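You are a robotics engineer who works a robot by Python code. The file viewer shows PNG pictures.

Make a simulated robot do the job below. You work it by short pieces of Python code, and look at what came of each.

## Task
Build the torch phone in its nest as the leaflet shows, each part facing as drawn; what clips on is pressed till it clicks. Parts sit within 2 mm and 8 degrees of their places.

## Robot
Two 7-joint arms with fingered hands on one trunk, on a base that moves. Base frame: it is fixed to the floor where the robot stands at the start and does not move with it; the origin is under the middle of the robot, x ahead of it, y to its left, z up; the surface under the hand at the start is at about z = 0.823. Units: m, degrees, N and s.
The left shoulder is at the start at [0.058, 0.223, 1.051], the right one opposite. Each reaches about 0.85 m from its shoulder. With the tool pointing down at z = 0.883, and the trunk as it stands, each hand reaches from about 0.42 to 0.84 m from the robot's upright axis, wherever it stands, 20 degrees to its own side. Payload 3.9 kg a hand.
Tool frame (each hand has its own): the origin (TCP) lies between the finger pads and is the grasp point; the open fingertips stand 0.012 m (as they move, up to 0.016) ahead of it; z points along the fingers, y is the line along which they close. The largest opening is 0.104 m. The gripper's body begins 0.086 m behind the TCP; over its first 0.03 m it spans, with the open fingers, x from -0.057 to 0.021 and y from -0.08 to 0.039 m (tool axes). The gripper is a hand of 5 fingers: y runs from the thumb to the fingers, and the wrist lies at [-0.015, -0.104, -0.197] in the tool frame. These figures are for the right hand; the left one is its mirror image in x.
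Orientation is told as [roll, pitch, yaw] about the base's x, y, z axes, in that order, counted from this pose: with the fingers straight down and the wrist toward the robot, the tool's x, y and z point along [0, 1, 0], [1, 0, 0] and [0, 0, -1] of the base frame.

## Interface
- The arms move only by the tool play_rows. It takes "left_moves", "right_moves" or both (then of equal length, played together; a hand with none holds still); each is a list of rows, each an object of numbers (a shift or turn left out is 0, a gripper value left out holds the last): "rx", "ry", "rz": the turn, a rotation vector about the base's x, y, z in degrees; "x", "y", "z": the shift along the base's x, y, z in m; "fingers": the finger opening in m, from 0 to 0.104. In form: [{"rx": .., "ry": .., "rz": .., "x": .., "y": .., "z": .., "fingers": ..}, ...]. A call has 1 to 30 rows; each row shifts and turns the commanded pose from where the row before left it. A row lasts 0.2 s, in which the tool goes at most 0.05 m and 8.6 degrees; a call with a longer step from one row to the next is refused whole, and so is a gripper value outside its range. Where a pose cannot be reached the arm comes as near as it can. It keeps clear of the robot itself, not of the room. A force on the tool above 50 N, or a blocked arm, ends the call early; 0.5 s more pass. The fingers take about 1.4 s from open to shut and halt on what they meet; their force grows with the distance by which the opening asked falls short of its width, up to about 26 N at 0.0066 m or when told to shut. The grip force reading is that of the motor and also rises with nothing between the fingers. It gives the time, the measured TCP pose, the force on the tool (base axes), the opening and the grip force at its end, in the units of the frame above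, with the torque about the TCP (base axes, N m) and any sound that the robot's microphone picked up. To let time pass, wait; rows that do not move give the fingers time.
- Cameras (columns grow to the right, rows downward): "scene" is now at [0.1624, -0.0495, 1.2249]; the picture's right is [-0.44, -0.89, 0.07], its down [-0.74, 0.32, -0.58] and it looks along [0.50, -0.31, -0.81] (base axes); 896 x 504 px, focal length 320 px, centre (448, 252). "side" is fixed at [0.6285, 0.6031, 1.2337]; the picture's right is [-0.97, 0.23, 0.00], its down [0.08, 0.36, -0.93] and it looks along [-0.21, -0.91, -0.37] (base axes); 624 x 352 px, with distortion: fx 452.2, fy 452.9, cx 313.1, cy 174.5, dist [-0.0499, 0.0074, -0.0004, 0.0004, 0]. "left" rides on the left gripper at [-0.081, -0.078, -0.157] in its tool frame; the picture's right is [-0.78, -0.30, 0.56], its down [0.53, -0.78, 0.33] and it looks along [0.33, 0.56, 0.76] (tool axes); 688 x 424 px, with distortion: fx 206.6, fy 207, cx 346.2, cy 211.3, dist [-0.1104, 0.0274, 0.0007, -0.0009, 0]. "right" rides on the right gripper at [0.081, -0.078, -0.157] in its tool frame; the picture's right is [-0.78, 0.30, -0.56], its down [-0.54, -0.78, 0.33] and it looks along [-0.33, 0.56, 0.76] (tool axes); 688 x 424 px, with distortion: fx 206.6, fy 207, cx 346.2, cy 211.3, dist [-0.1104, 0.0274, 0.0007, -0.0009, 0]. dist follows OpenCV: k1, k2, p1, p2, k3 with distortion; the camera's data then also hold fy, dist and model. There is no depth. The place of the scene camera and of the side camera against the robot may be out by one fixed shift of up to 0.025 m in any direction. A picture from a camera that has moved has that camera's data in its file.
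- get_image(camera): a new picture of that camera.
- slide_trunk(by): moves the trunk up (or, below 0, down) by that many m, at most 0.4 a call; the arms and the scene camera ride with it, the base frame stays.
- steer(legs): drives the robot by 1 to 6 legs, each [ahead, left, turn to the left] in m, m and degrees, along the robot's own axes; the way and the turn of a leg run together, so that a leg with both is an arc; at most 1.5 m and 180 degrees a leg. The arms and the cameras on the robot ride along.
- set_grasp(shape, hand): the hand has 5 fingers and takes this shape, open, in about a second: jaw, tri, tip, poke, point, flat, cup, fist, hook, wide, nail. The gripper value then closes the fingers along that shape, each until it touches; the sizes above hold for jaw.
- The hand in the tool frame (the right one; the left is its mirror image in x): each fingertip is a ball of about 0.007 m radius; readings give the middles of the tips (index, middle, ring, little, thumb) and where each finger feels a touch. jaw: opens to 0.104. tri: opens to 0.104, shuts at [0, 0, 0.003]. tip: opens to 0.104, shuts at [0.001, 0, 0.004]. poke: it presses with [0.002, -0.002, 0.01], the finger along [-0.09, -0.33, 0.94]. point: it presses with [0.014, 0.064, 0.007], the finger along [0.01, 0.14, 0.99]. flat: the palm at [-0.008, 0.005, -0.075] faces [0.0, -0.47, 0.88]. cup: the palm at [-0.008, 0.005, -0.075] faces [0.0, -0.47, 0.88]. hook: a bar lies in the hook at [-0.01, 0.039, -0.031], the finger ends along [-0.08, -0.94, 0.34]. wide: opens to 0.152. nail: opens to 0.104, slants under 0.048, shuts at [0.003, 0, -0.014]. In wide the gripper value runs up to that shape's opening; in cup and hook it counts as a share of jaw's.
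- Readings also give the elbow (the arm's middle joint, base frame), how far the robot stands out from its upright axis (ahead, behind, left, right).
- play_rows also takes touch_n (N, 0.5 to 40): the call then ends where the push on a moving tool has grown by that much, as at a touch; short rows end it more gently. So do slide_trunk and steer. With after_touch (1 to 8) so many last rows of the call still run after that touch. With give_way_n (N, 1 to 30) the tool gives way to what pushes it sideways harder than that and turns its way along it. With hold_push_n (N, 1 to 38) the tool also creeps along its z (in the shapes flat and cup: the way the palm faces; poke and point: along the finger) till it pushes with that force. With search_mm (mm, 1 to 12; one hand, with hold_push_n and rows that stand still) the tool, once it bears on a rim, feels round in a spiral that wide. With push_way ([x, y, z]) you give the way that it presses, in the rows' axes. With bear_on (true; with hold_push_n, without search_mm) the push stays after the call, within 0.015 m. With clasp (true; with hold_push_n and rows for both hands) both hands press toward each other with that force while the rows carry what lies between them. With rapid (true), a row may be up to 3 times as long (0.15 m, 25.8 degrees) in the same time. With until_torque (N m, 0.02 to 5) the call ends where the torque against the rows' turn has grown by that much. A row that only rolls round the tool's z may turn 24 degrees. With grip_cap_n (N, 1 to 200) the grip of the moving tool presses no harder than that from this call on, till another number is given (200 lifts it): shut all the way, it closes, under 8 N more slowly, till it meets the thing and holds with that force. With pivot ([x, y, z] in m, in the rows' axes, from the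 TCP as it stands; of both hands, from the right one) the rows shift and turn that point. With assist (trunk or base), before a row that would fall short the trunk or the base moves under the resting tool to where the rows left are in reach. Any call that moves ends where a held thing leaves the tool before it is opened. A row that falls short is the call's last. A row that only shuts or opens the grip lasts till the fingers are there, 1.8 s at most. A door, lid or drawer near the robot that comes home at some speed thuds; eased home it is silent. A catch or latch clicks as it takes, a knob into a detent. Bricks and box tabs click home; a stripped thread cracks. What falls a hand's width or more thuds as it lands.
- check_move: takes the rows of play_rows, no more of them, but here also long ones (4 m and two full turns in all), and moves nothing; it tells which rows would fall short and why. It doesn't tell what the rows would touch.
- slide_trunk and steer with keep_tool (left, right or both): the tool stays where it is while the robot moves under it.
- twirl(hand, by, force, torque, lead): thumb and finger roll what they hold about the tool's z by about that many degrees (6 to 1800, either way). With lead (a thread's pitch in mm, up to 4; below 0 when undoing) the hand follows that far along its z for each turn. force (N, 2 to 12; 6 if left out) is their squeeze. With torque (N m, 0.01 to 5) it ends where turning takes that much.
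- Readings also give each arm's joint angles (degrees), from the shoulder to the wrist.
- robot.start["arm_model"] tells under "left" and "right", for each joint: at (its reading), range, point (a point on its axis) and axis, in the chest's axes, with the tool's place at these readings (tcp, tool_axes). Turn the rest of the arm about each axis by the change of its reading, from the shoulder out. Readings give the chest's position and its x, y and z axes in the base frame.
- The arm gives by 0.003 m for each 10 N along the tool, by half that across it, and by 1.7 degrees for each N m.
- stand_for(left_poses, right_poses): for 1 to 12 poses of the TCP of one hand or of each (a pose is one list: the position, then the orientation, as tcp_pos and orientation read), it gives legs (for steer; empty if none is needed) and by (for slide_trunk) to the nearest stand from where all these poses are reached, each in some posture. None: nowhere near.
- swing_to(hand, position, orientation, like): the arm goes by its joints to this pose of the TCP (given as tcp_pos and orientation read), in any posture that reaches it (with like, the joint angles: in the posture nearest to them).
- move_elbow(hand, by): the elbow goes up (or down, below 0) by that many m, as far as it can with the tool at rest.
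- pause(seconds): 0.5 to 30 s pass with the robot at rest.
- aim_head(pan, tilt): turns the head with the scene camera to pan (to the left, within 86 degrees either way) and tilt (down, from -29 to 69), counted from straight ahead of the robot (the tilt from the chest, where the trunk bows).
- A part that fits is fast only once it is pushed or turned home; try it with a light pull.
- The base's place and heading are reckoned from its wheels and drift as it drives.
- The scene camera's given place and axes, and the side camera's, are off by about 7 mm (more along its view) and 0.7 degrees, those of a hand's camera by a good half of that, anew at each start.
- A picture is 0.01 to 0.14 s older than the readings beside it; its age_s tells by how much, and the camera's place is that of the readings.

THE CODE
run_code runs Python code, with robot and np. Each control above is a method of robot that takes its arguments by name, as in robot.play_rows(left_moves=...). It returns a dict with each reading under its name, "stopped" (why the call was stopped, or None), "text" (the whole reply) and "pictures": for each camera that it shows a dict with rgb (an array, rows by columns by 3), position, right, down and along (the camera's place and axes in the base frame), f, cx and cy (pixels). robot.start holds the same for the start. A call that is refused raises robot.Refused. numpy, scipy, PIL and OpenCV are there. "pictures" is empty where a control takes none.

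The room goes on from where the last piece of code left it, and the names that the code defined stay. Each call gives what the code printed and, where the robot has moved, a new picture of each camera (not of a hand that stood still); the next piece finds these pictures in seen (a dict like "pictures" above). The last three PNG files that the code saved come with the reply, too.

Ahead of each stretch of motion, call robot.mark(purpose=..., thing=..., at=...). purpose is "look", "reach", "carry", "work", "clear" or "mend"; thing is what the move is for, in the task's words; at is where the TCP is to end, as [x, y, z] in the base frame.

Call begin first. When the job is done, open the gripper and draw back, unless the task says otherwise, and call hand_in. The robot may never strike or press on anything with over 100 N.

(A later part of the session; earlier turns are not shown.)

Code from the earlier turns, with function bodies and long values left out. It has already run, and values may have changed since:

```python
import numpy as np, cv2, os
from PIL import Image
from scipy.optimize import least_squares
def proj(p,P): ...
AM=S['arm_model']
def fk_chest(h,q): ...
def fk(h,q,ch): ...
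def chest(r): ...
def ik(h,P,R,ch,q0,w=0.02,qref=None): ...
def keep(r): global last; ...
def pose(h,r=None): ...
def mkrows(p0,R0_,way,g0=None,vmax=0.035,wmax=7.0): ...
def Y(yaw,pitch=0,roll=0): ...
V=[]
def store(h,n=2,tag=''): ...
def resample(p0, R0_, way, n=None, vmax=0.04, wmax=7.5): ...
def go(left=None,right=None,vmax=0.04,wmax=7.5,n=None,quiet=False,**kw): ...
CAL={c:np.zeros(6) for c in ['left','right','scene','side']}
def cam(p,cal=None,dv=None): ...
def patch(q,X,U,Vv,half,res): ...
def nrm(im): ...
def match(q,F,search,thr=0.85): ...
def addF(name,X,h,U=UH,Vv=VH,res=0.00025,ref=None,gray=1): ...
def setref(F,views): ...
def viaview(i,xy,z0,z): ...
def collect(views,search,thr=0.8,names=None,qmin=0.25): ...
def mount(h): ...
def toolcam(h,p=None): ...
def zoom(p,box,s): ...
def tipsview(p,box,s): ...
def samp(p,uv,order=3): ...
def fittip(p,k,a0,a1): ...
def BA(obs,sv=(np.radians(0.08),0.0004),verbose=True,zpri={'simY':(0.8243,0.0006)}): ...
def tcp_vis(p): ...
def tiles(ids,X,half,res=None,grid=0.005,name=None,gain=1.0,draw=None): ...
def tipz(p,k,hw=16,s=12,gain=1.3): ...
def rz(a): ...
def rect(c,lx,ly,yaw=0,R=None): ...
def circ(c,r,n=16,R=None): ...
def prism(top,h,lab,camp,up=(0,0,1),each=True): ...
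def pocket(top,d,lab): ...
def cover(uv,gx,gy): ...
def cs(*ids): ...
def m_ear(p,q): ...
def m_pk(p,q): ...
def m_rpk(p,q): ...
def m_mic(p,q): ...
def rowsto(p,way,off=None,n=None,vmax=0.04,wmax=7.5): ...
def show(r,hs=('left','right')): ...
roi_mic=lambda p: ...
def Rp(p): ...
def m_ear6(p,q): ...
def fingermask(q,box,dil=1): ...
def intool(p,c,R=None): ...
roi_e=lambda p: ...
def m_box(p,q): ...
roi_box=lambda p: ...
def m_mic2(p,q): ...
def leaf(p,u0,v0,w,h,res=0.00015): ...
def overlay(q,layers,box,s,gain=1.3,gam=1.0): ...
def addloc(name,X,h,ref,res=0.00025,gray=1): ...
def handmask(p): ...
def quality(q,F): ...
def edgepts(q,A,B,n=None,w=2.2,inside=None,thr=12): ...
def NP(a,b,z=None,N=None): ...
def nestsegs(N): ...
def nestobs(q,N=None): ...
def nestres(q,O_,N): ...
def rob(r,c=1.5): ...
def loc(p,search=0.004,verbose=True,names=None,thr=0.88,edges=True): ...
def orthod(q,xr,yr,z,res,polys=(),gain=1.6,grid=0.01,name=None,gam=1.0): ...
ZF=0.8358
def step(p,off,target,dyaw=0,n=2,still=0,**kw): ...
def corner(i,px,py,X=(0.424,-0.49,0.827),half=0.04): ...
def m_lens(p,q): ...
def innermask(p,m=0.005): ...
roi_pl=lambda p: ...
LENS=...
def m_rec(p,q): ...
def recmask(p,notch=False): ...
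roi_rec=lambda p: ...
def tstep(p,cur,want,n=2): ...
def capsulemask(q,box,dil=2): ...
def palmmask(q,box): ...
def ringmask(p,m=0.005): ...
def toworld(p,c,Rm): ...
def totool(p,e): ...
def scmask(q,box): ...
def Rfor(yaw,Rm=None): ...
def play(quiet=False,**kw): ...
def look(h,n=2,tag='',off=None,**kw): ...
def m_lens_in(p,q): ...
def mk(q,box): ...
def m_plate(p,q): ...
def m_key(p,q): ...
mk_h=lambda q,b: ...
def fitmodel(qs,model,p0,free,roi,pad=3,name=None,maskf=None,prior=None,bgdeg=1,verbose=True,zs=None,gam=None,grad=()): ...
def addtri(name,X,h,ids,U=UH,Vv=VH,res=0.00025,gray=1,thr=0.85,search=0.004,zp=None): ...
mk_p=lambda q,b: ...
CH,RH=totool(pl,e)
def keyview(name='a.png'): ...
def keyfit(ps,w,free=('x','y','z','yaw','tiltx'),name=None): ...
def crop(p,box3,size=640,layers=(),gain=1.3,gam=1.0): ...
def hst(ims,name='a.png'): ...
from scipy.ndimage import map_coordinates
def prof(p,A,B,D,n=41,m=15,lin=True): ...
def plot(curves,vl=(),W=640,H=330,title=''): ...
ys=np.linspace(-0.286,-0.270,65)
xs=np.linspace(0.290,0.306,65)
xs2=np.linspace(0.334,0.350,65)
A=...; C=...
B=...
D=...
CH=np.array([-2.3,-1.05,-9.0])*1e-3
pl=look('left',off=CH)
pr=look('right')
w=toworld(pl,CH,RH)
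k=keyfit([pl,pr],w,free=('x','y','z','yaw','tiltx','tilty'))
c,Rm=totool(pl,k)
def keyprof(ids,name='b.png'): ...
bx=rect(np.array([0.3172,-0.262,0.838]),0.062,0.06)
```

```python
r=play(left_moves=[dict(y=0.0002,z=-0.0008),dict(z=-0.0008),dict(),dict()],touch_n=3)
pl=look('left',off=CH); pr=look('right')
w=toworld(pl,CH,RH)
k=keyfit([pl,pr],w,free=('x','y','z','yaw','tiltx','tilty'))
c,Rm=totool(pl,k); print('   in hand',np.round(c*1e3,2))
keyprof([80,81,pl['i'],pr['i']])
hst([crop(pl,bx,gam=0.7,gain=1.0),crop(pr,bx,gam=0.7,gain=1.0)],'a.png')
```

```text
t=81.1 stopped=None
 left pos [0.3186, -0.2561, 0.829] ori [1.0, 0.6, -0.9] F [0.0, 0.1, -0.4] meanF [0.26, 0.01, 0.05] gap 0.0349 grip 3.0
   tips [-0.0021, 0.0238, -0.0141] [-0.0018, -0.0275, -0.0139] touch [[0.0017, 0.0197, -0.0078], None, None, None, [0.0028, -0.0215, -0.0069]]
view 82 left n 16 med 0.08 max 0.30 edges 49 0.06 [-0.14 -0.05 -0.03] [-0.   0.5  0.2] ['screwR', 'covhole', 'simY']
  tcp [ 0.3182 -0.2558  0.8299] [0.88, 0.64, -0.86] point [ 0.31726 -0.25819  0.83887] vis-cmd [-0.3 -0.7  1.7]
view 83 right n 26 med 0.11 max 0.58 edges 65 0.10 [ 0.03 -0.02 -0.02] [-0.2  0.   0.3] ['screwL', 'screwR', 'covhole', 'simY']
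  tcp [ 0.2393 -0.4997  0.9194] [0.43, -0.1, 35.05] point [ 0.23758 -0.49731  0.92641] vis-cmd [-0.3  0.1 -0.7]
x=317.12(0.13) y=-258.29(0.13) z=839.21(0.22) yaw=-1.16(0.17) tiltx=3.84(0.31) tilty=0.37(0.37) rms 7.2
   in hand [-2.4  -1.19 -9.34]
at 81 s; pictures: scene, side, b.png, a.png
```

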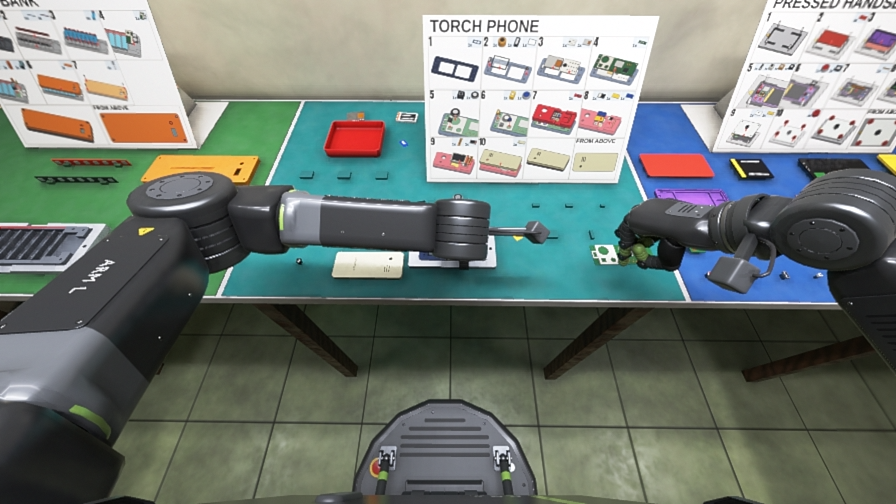

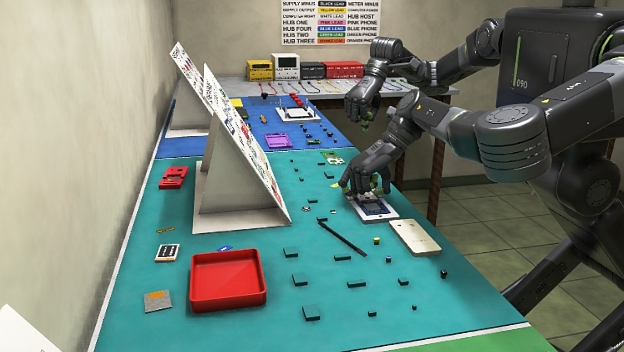

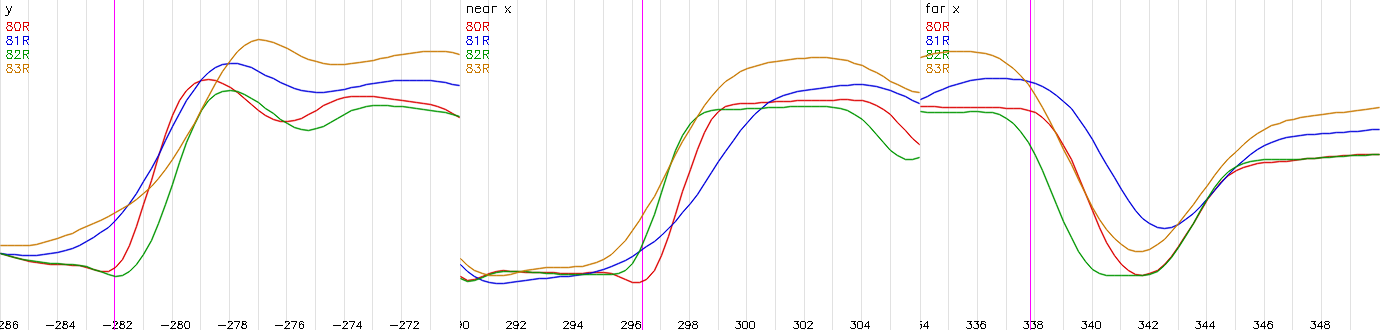

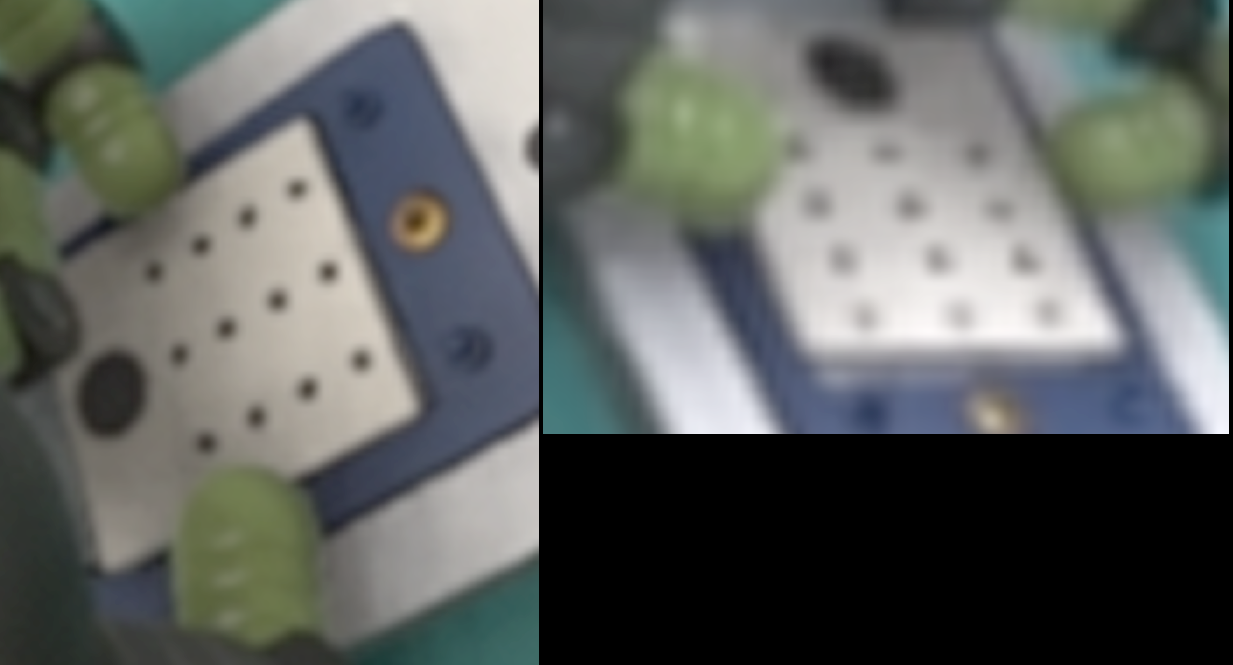

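```python
r=play(left_moves=[dict(y=-0.0010),dict(z=-0.0008),dict(),dict()],touch_n=3)
pl=look('left',off=CH); pr=look('right')
w=toworld(pl,CH,RH)
k=keyfit([pl,pr],w,free=('x','y','z','yaw','tiltx','tilty'))
c,Rm=totool(pl,k); print('   in hand',np.round(c*1e3,2))
keyprof([82,83,pl['i'],pr['i']])
hst([crop(pl,bx,gam=0.7,gain=1.0),crop(pr,bx,gam=0.7,gain=1.0)],'a.png')
```

```text
t=82.1 stopped=None
 left pos [0.3183, -0.257, 0.829] ori [0.9, 0.6, -0.9] F [-0.6, 0.1, 1.9] meanF [-0.17, 0.84, 1.4] gap 0.0349 grip 3.4
   tips [-0.0021, 0.0238, -0.0141] [-0.0018, -0.0275, -0.0139] touch [[-0.0008, 0.0205, -0.0084], None, None, None, [0.0019, -0.0212, -0.0069]]
view 84 left n 16 med 0.07 max 0.38 edges 49 0.06 [-0.07 -0.01 -0.01] [ 2.4 -0.8 -0.1] ['screwR', 'covhole', 'simY']
  tcp [ 0.3184 -0.2569  0.8295] [0.85, 0.59, -0.85] point [ 0.31742 -0.2593   0.83846] vis-cmd [-0.2 -0.9  2.1]
view 85 right n 26 med 0.08 max 0.22 edges 65 0.09 [ 0.04  0.02 -0.01] [-0.1 -0.1  0.6] ['screwL', 'screwR', 'covhole', 'simY']
  tcp [ 0.2391 -0.4997  0.9196] [0.46, -0.08, 35.07] point [ 0.23742 -0.49733  0.92663] vis-cmd [-0.5  0.1 -0.5]
x=317.25(0.13) y=-259.37(0.14) z=838.80(0.24) yaw=-0.96(0.17) tiltx=4.22(0.31) tilty=0.55(0.37) rms 7.1
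   in hand [-2.37 -1.23 -9.35]
at 82 s; pictures: scene, side, b.png, a.png
```

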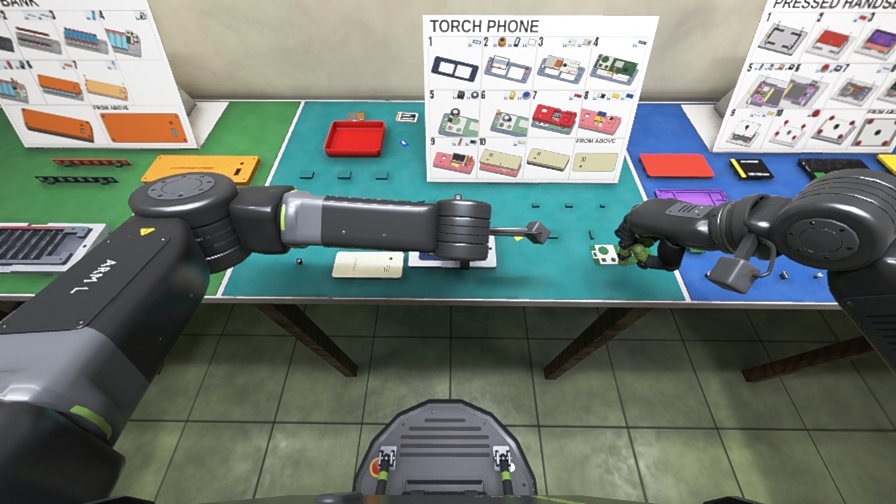

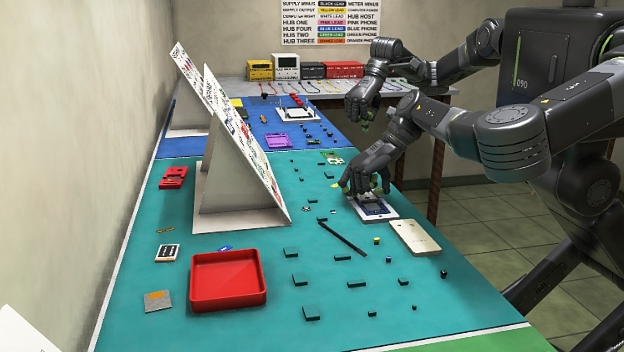

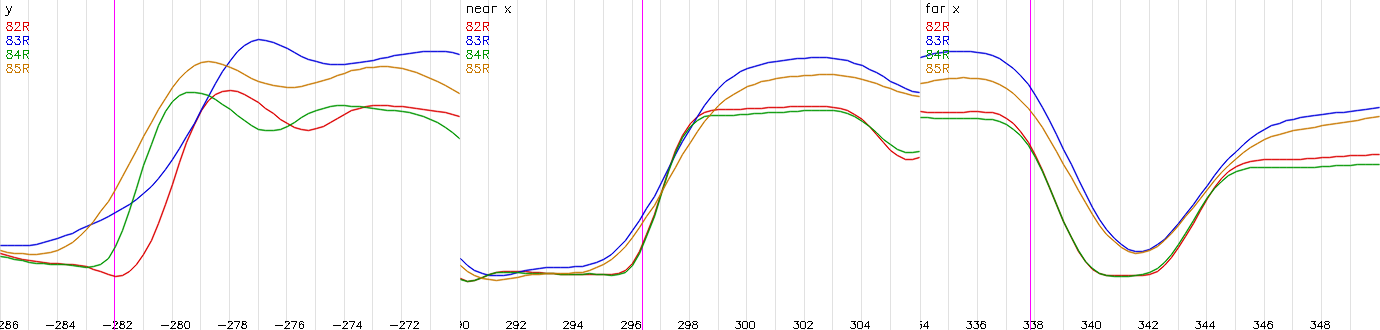

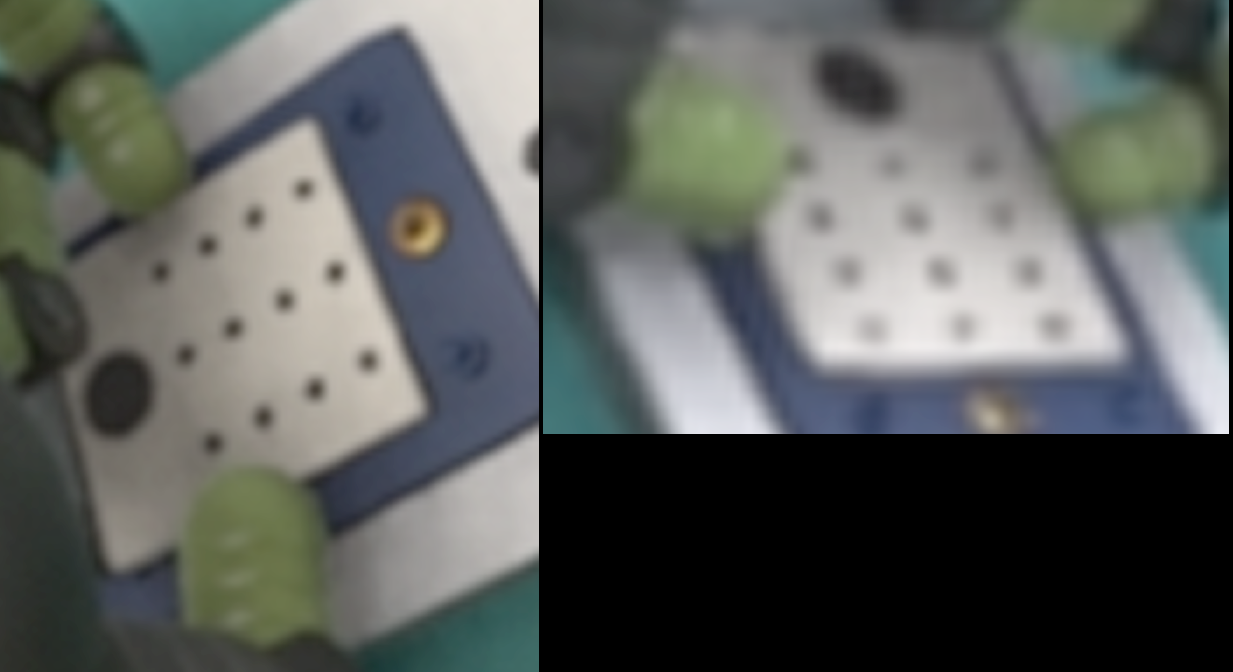

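```python
robot.mark(purpose='clear',thing='keypad',at=[0.3184,-0.257,0.86])
r=play(left_moves=[dict(z=0.0004,fingers=0.045),dict(),dict(),dict(z=0.004),dict(z=0.010),dict(z=0.016)])
pl=look('left',off=CH); pr=look('right')
w=dict(x=.3172,y=-.2593,z=0.836,yaw=-0.6,tiltx=0,tilty=0)
k=keyfit([pl,pr],w,free=('x','y','z','yaw','tiltx','tilty'))
keyprof([84,85,pl['i'],pr['i']])
bx=rect(np.array([0.3172,-0.25,0.838]),0.062,0.09)
hst([crop(pl,bx,gam=0.7,gain=1.0),crop(pr,bx,gam=0.7,gain=1.0)],'a.png')
```

```text
t=84.7 stopped=None
 left pos [0.3174, -0.2568, 0.8587] ori [1.0, 0.6, -1.0] F [-0.6, -0.5, 0.9] meanF None gap 0.0447 grip 0.0
   tips [-0.0011, 0.0302, -0.0144] [-0.0009, -0.0303, -0.0132] touch None
view 86 left n 15 med 0.07 max 0.32 edges 45 0.04 [-0.12 -0.09  0.  ] [ 0.3 -0.6  1.1] ['screwR', 'covhole', 'simY']
  tcp [ 0.318  -0.2573  0.8589] [0.91, 0.61, -0.88] point [ 0.317   -0.25971  0.8679 ] vis-cmd [-0.6 -1.3  1.1]
view 87 right n 26 med 0.09 max 0.23 edges 74 0.08 [0.03 0.03 0.  ] [-0.2 -0.3  0.7] ['screwR', 'covhole', 'simY']
  tcp [ 0.2392 -0.4999  0.9197] [0.47, -0.06, 35.08] point [ 0.23749 -0.49752  0.92672] vis-cmd [-0.4 -0.1 -0.4]
x=317.04(0.08) y=-259.70(0.09) z=836.42(0.16) yaw=-0.45(0.15) tiltx=0.30(0.27) tilty=-0.05(0.41) rms 7.1
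at 85 s; pictures: scene, left, side, b.png, a.png
```

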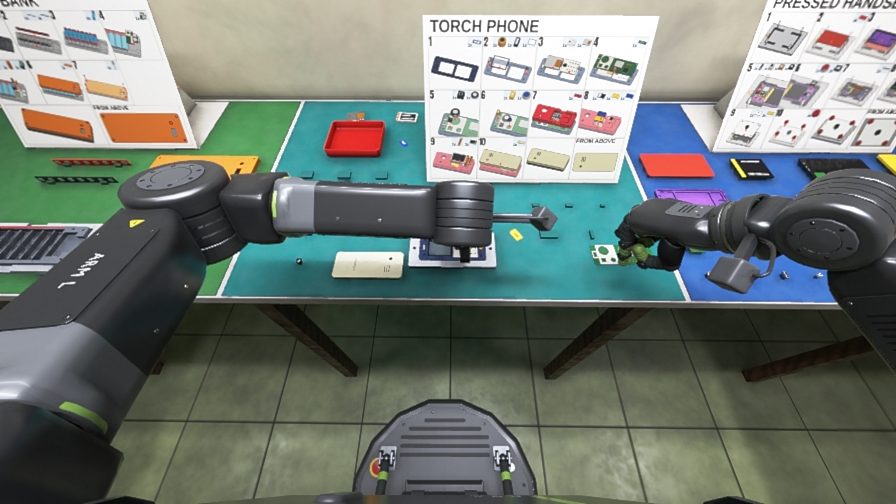

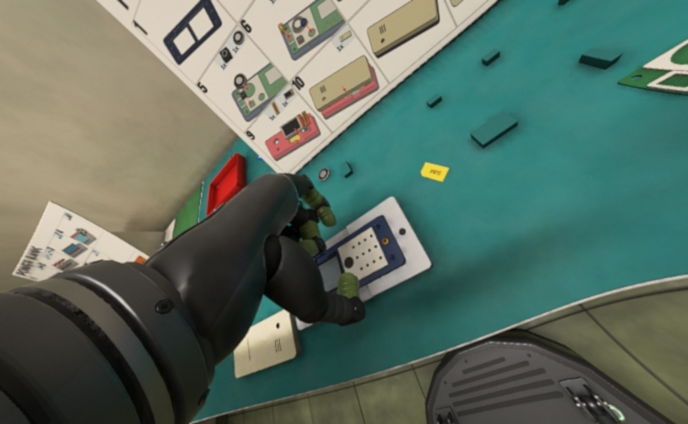

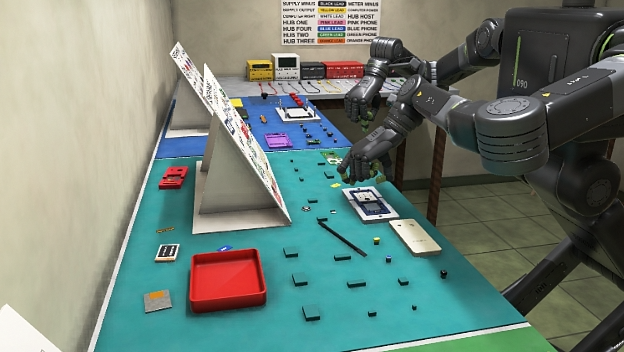

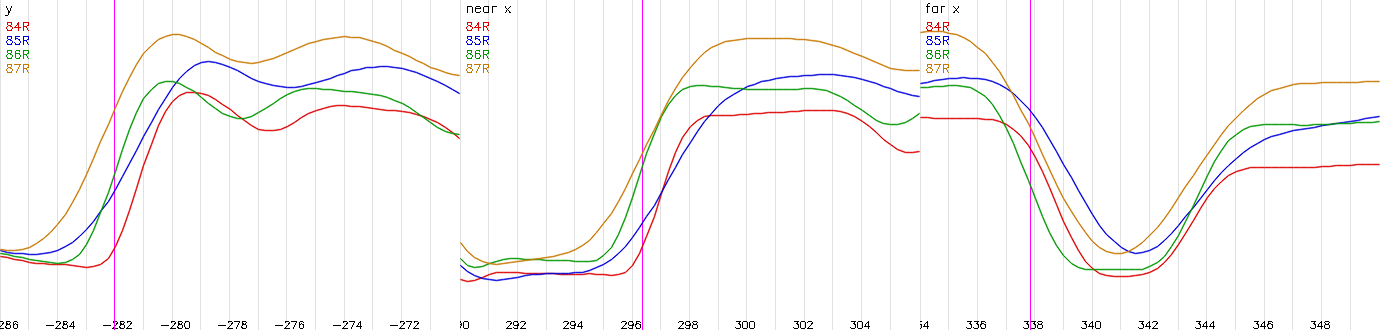

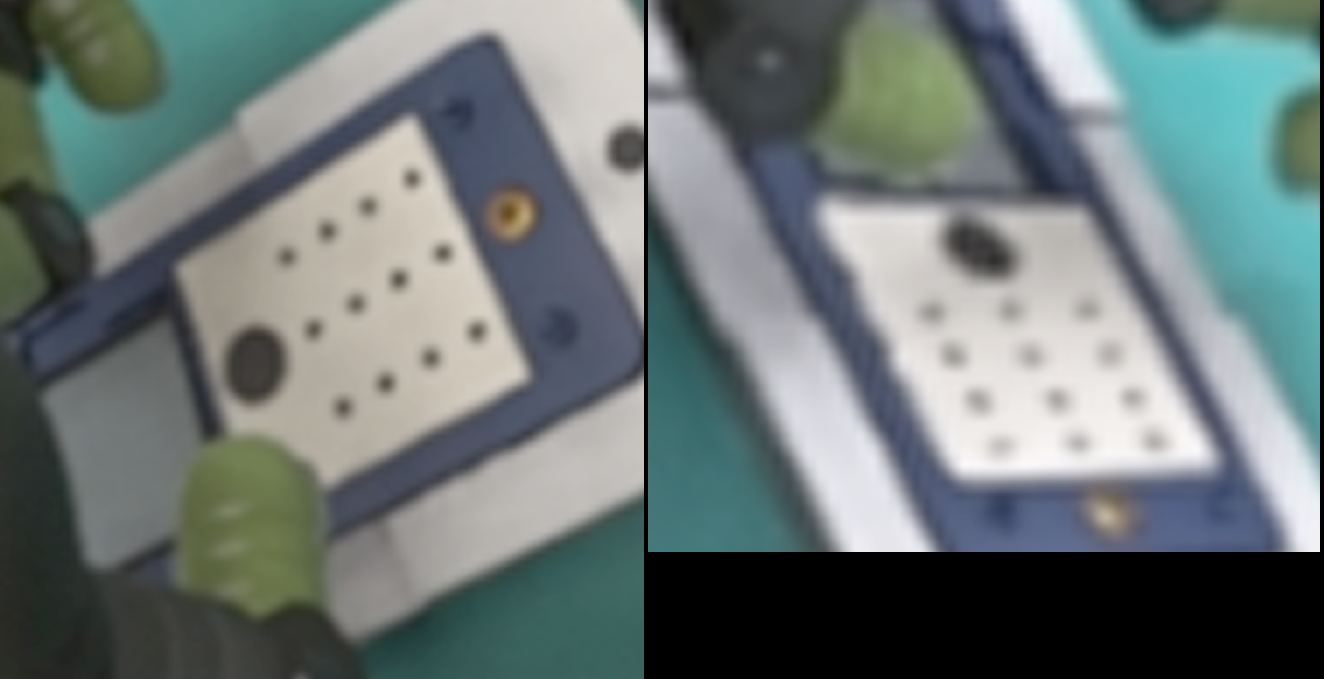

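```python
print([ (v['i'],v['cam'],v['tag'],v['stand']) for v in V if v['cam'] in('scene','side')])
for P in ([0.735,0.012,0.83,0,0,8],):
    print(robot.stand_for(left_poses=[P])['text'])
    print(robot.stand_for(left_poses=[P,[0.317,-0.211,0.83,0,0,0]])['text'])
```

```text
[(2, 'scene', 'top', 1), (12, 'scene', '', 1), (20, 'scene', '', 1), (22, 'scene', '', 1), (24, 'scene', '', 1), (27, 'scene', '', 1), (30, 'scene', '', 1), (40, 'scene', '', 1), (51, 'scene', '', 1), (54, 'scene', '', 1), (79, 'side', '', 1)]
legs: [[0.15, 0.0, 0.0]]
by: -0.2
legs: [[0.15, 0.075, 0.0], [0.0, 0.0, -15.0]]
by: -0.1
at 85 s; pictures: scene, side
```

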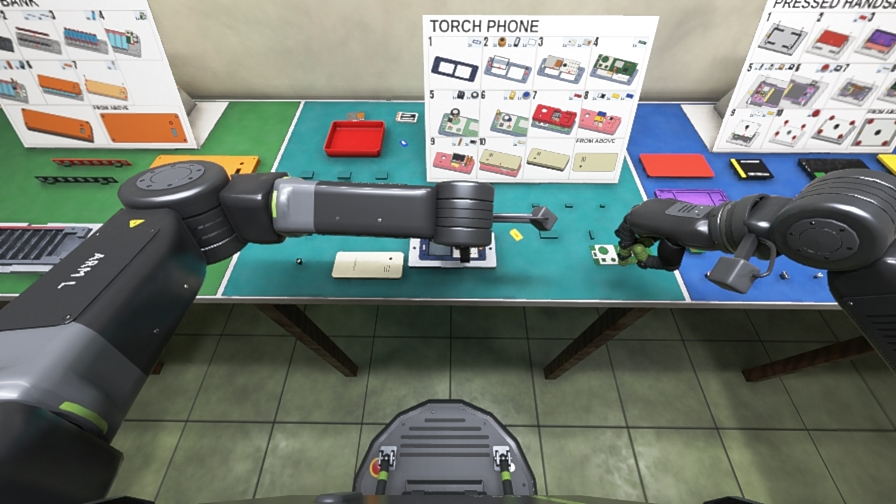

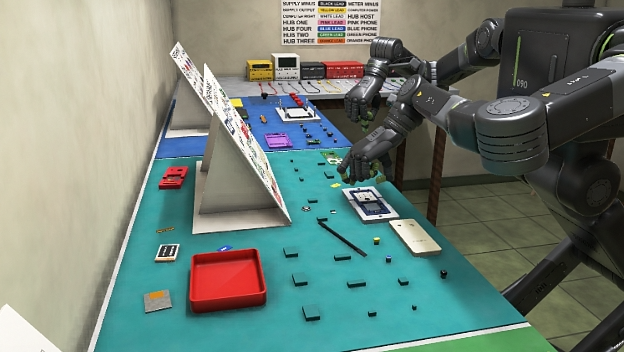

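```python
print(AM['left']['range'])
ch0=chest(last); print(ch0)
qL=np.array(last['left_joint angles']); qR=np.array(last['right_joint angles'])
def bestik(h,P,R,ch,seeds):
    out=[]
    for s in seeds:
        q,ep,er=ik(h,np.array(P),R,ch,s); out.append((ep+er,q,ep,er))
    return min(out,key=lambda t:t[0])[1:]
seedsL=[qL,np.array([0,60,0,130,70,-75,0]),np.array([40,20,-60,60,30,-50,60]),np.array([-40,20,0,40,0,-30,0])]
print(np.round(qL),np.round(qR))
```

```text
[[-66.0, 170.0], [-23.0, 147.0], [-147.0, 147.0], [2.0, 144.0], [-164.0, 164.0], [-115.0, 115.0], [-172.0, 172.0]]
(array([-0.1339, -0.2184,  1.1598]), array([[ 0.9987, -0.0034,  0.0511],
       [ 0.0034,  1.    , -0.0015],
       [-0.0511,  0.0017,  0.9987]]))
[ 76.  13. -91. 106.  36. -92.  91.] [  4.  63.   5. 133.  71. -75.   4.]
at 85 s; pictures: none, as the robot has not moved
```

```python
def chs(dx,dy=0,dz=0): return (ch0[0]+[dx,dy,dz],ch0[1])
rng=np.random.default_rng(0)
lo,hi=np.array(AM['left']['range']).T
for dx in(0.10,0.13,0.16,0.19):
  for dz in(0,-0.05,-0.1):
    s=''
    for P,yaw in(([0.735,0.012,0.8165],8),([0.317,-0.211,0.83],0)):
        q,ep,er=bestik('left',P,Y(yaw),chs(dx,0,dz),seedsL)
        _,_,pts,_=fk('left',q,chs(dx,0,dz))
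        s+=' | %s e%.1f/%.1f elb%s'%(np.round(q).astype(int).tolist(),ep,er,np.round(pts[3],2).tolist())
    print(dx,dz,s)
```

```text
0.1 0  | [76, 0, -3, 7, -4, -42, 11] e5.4/1.7 elb[0.32, 0.01, 1.08] | [69, 19, -97, 127, 27, -102, 104] e0.0/0.0 elb[0.29, 0.1, 1.03]
0.1 -0.05  | [80, 1, -3, 9, -3, -49, 10] e0.4/0.2 elb[0.33, 0.01, 1.05] | [74, 18, -92, 130, 35, -107, 104] e0.0/0.0 elb[0.3, 0.09, 1.0]
0.1 -0.1  | [79, 1, -3, 21, -3, -60, 9] e0.0/0.0 elb[0.33, 0.01, 1.0] | [79, 17, -85, 132, 44, -112, 103] e0.0/0.0 elb[0.31, 0.09, 0.98]
0.13 0  | [62, 1, -3, 35, -3, -58, 10] e0.0/0.0 elb[0.33, 0.01, 1.01] | [67, 17, -99, 131, 26, -107, 107] e0.0/0.0 elb[0.32, 0.09, 1.02]
0.13 -0.05  | [73, 17, -56, 42, 39, -60, 30] e0.0/0.0 elb[0.34, 0.09, 1.01] | [72, 16, -93, 134, 34, -112, 108] e0.0/0.0 elb[0.33, 0.08, 0.99]
0.13 -0.1  | [76, 18, -55, 45, 40, -66, 30] e0.0/0.0 elb[0.34, 0.1, 0.98] | [81, 15, -89, 136, 46, -114, 111] e0.0/0.0 elb[0.35, 0.07, 0.99]
0.16 0  | [66, 22, -58, 52, 36, -59, 37] e0.0/0.0 elb[0.34, 0.11, 1.03] | [65, 15, -101, 134, 24, -112, 111] e0.0/0.0 elb[0.35, 0.07, 1.01]
0.16 -0.05  | [69, 24, -57, 57, 38, -65, 37] e0.0/0.0 elb[0.35, 0.12, 0.99] | [76, 13, -99, 138, 38, -114, 118] e0.0/0.0 elb[0.37, 0.06, 1.01]
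0.16 -0.1  | [73, 24, -55, 60, 39, -71, 36] e0.0/0.0 elb[0.35, 0.13, 0.96] | [86, 11, -93, 140, 51, -114, 122] e0.0/0.0 elb[0.39, 0.05, 1.02]
0.19 0  | [62, 27, -58, 65, 35, -63, 42] e0.0/0.0 elb[0.36, 0.14, 1.01] | [71, 10, -109, 137, 29, -114, 123] e0.0/0.0 elb[0.39, 0.05, 1.03]
0.19 -0.05  | [65, 29, -56, 69, 37, -69, 41] e0.0/0.0 elb[0.36, 0.15, 0.98] | [82, 7, -105, 141, 43, -114, 130] e0.0/0.0 elb[0.42, 0.03, 1.04]
0.19 -0.1  | [70, 29, -55, 71, 39, -75, 40] e0.0/0.0 elb[0.37, 0.15, 0.95] | [91, 6, -97, 143, 57, -114, 132] e0.8/0.3 elb[0.42, 0.02, 1.04]
at 85 s; pictures: none, as the robot has not moved
```

```python
robot.mark(purpose='reach',thing='display',at=[0.735,0.012,0.83])
t,R=pose('left')
rows=resample(t,R,[([0.35,-0.17,0.89],Y(2),0.046),([0.44,-0.03,0.90],Y(5),0.046),([0.57,0.012,0.90],Y(8),0.046)],None,0.042)
print(len(rows),robot.check_move(left_moves=rows)['text'][:300])
r=play(left_moves=rows)
pr=look('right',3); psn=look('scene',3)
try: pl=look('left',2,search=0.006)
except Exception as e: print(e)
bx=rect(np.array([0.3172,-0.235,0.836]),0.07,0.135)
hst([crop(pr,bx,gam=0.7,gain=1.0,size=700),crop(psn,bx,gam=0.7,gain=1.0,size=700)],'a.png')
```

```text
10 every row is in reach
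left fingertips at the last pose, as now bent (base frame): [[0.601, 0.015, 0.913], [0.566, 0.02, 0.948], [0.56, 0.036, 0.956], [0.558, 0.046, 0.962], [0.541, 0.007, 0.914]]
t=87.2 stopped=None
 left pos [0.5713, 0.0135, 0.8999] ori [0.0, 0.2, 7.8] F [0.8, 0.3, 0.2] meanF None gap 0.0447 grip 0.1
   tips [-0.0011, 0.0302, -0.0144] [-0.0009, -0.0303, -0.0132] touch None
view 88 right n 28 med 0.09 max 0.21 edges 80 0.09 [0.01 0.02 0.08] [ 1.8 -0.8 -0.4] ['screwL', 'screwR', 'covhole', 'simY', 'sd']
  tcp [ 0.2404 -0.4997  0.919 ] [0.47, -0.02, 35.06] point [ 0.23872 -0.49732  0.92605] vis-cmd [ 0.8  0.1 -1.1]
view 89 scene n 36 med 0.07 max 0.32 edges 80 0.14 [-0.01  0.   -0.01] [ 0.5  0.1 -0.3] ['screwL', 'screwR', 'covhole', 'simY', 'sd', 'brd1', 'brd2', 'spudL', 'spudR']
view 90 left n 0 med 0.00 max 0.00 edges 0 0.00 [0. 0. 0.] [0. 0. 0.] []
  tcp [0.5701 0.013  0.9008] [0.1, 0.19, 7.94] point [0.57056 0.01005 0.9078 ] vis-cmd [-1.1  0.3  1.7]
at 87 s; pictures: scene, left, side, a.png
```

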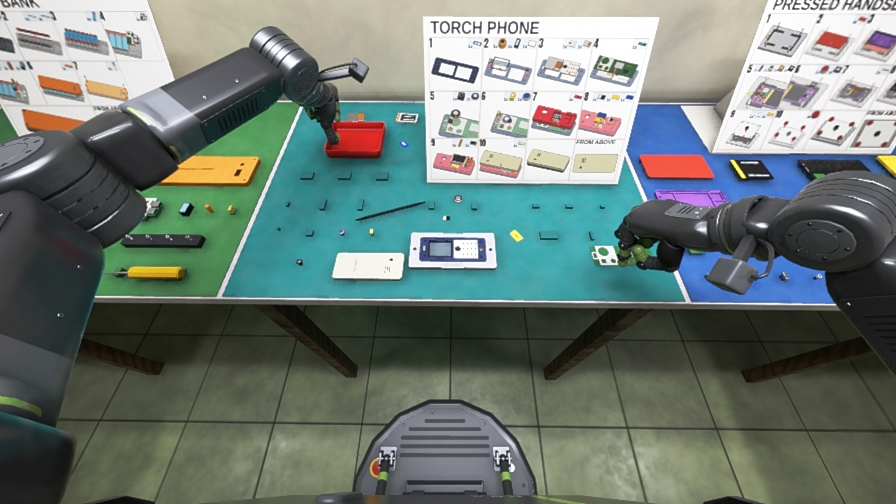

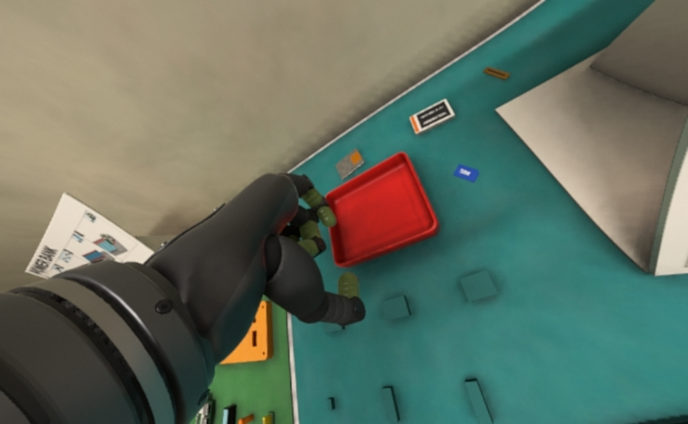

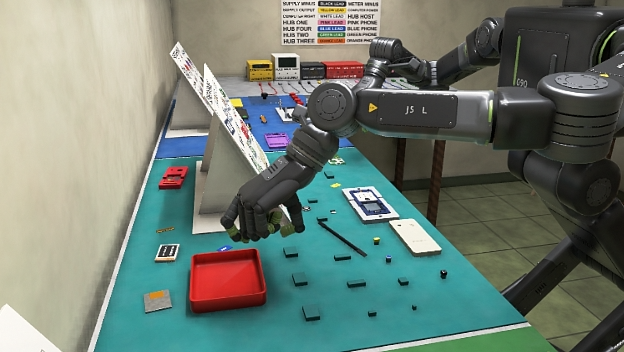

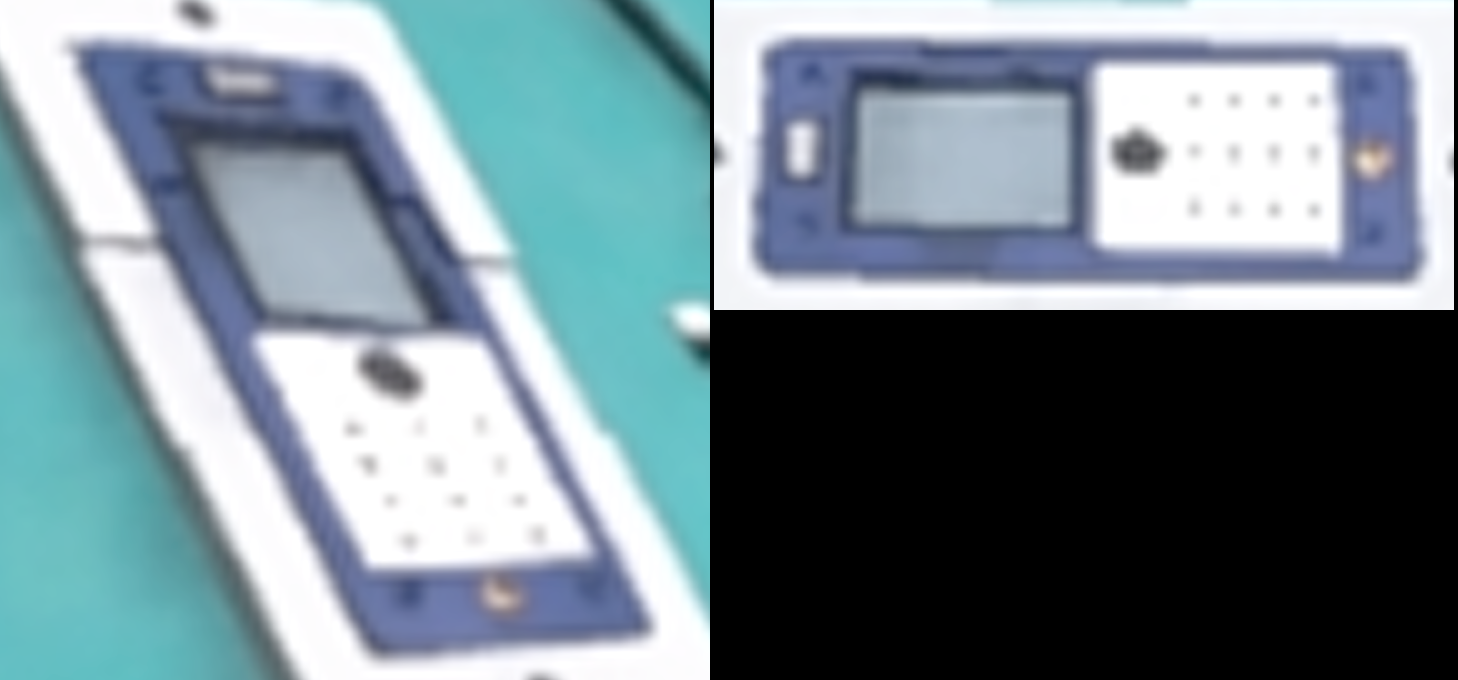

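```python
print(LENS)
q=cam(V[90])
orthod(q,(0.56,0.80),(-0.26,0.10),0.8256,0.0003,gain=1.3,grid=0.02,name='a.png')
```

```text
{'x': np.float64(0.4228152998481144), 'y': np.float64(-0.4876442027801791), 'z': np.float64(0.8306380454481898), 'tiltx': np.float64(-0.7313803775200889), 'tilty': np.float64(-15.758060541582818), 'yaw': np.float64(26.772401760974965), 'lx': np.float64(0.04459383034689875), 'ly': np.float64(0.03619201565600962), 'h': 0.001, 'w': np.float64(0.002397853820222379), 'blur': 1.0, 'rms': np.float64(10.226746789468166)}
at 87 s; pictures: a.png
```

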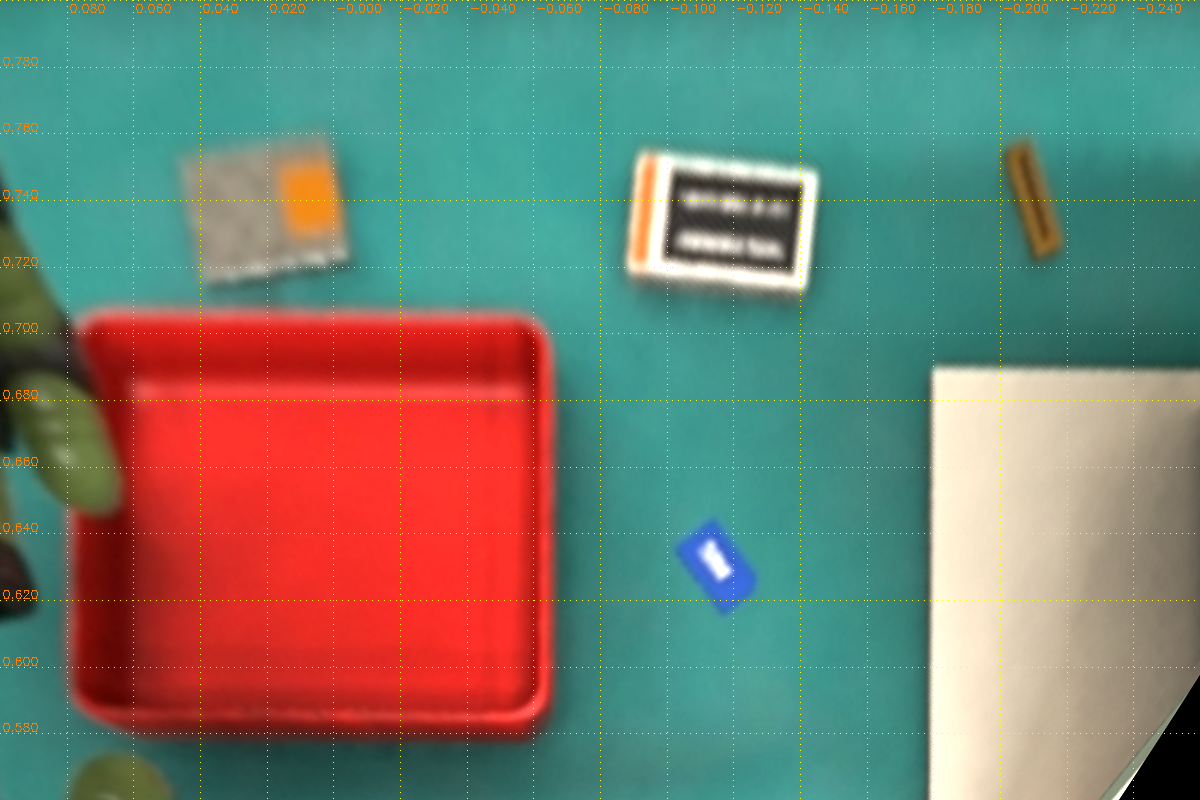

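```python
ps=store('side',6); print(CAL['side'], ps['position'])
q=cam(ps); t,R=tcp_vis(V[90])
tips=np.array(last['left_fingertips'])
uv=proj(q,t+tips@R.T); print(uv)
box=np.array([205,140,325,260]); s=8
a=overlay(q,[],box,s,1.0,0.55)
for u in uv: cv2.circle(a,tuple(np.round((u-box[:2])*s).astype(int)),4,(255,0,0),-1)
# grid in the tool's y-z plane
for yy in np.arange(-0.08,0.081,0.01):
    for zz in np.arange(-0.08,0.011,0.01):
        u=proj(q,(t+R@[0,yy,zz])[None])[0]; cv2.circle(a,tuple(np.round((u-box[:2])*s).astype(int)),2,(255,255,0) if abs(yy)>1e-6 and abs(zz)>1e-6 else (255,0,255),-1)
Image.fromarray(a).save('a.png')
# the same from the right camera at the keypad release
q=cam(V[87]); t2,R2=tcp_vis(V[86])
uv=proj(q,np.array([t2+R2@[0,yy,zz] for yy in(-.08,.07) for zz in(-.08,.01)])); box=np.r_[uv.min(0),uv.max(0)].astype(int); s=8
a=overlay(q,[],box,s,1.0,0.55)
for yy in np.arange(-0.08,0.081,0.01):
    for zz in np.arange(-0.08,0.011,0.01):
        u=proj(q,(t2+R2@[0,yy,zz])[None])[0]; cv2.circle(a,tuple(np.round((u-box[:2])*s).astype(int)),2,(255,255,0) if abs(yy)>1e-6 and abs(zz)>1e-6 else (255,0,255),-1)
Image.fromarray(a).save('b.png')
```

```text
[0. 0. 0. 0. 0. 0.] [0.6285 0.6031 1.2337]
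[[239.92478553 232.9676027 ]
 [263.8808833  210.81654519]
 [268.35494591 211.05014805]
 [271.99000637 209.73156161]
 [279.86855254 226.59609188]]
at 87 s; pictures: a.png, b.png
```

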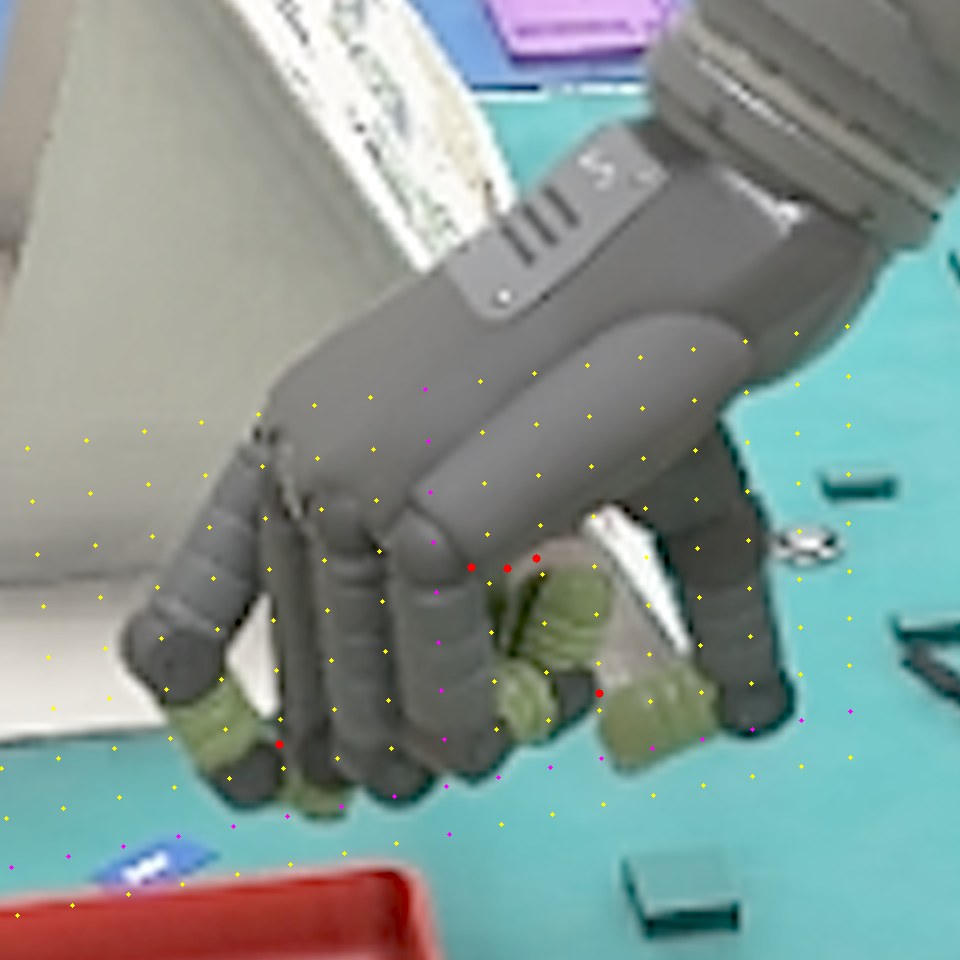

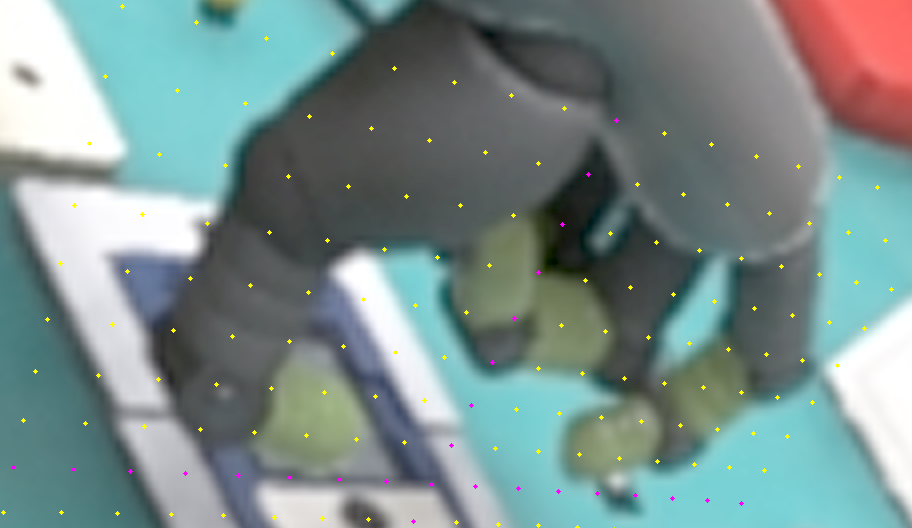

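```python
ps=V[-1] if V[-1]['cam']=='side' else ps
# rough side calibration from the nest edges and known features
ps['dv']=np.r_[0,0,0,0,0,0.]
best=None
Xs=np.array([[0.3171+0.0,-0.2597+0.0151,0.8364],list(t+R@tips[0]),list(t+R@tips[4])])
def fside(x):
    q=cam(ps,None,x); return np.r_[(proj(q,Xs[1:])-(proj(cam(ps,None,np.zeros(6)),Xs[1:])+[5.3,5.4])).ravel(),(proj(q,Xs[:1])-(proj(cam(ps,None,np.zeros(6)),Xs[:1])+[3.6,5.3])).ravel(),x[:3]/0.012*0.5,x[3:]/0.015*0.5]
s_=least_squares(fside,np.zeros(6),x_scale=1e-3); print(np.degrees(s_.x[:3]),s_.x[3:]); ps['dv']=s_.x; DVS=s_.x.copy()
q=cam(ps); box=np.array([400,60,624,352]); s=3
a=overlay(q,[],box,s,1.0,0.5)
for xx in np.arange(-0.3,0.31,0.05):
    for zz in np.arange(0.4,1.21,0.05):
        u=proj(q,np.array([[xx,-0.22,zz]]))[0]; col=(255,0,255) if abs(xx)<1e-6 or abs(zz-0.8)<1e-6 else (255,255,0)
        cv2.circle(a,tuple(np.round((u-box[:2])*s).astype(int)),2,col,-1)
Image.fromarray(a).save('a.png')
orthod(cam(V[90]),(0.66,0.84),(-0.10,0.12),0.8236,0.0003,gain=1.3,grid=0.02,name='b.png')
```

```text
[-0.4366853   0.25389542  0.10452539] [ 0.00735889 -0.00120642  0.00311086]
at 87 s; pictures: a.png, b.png
```

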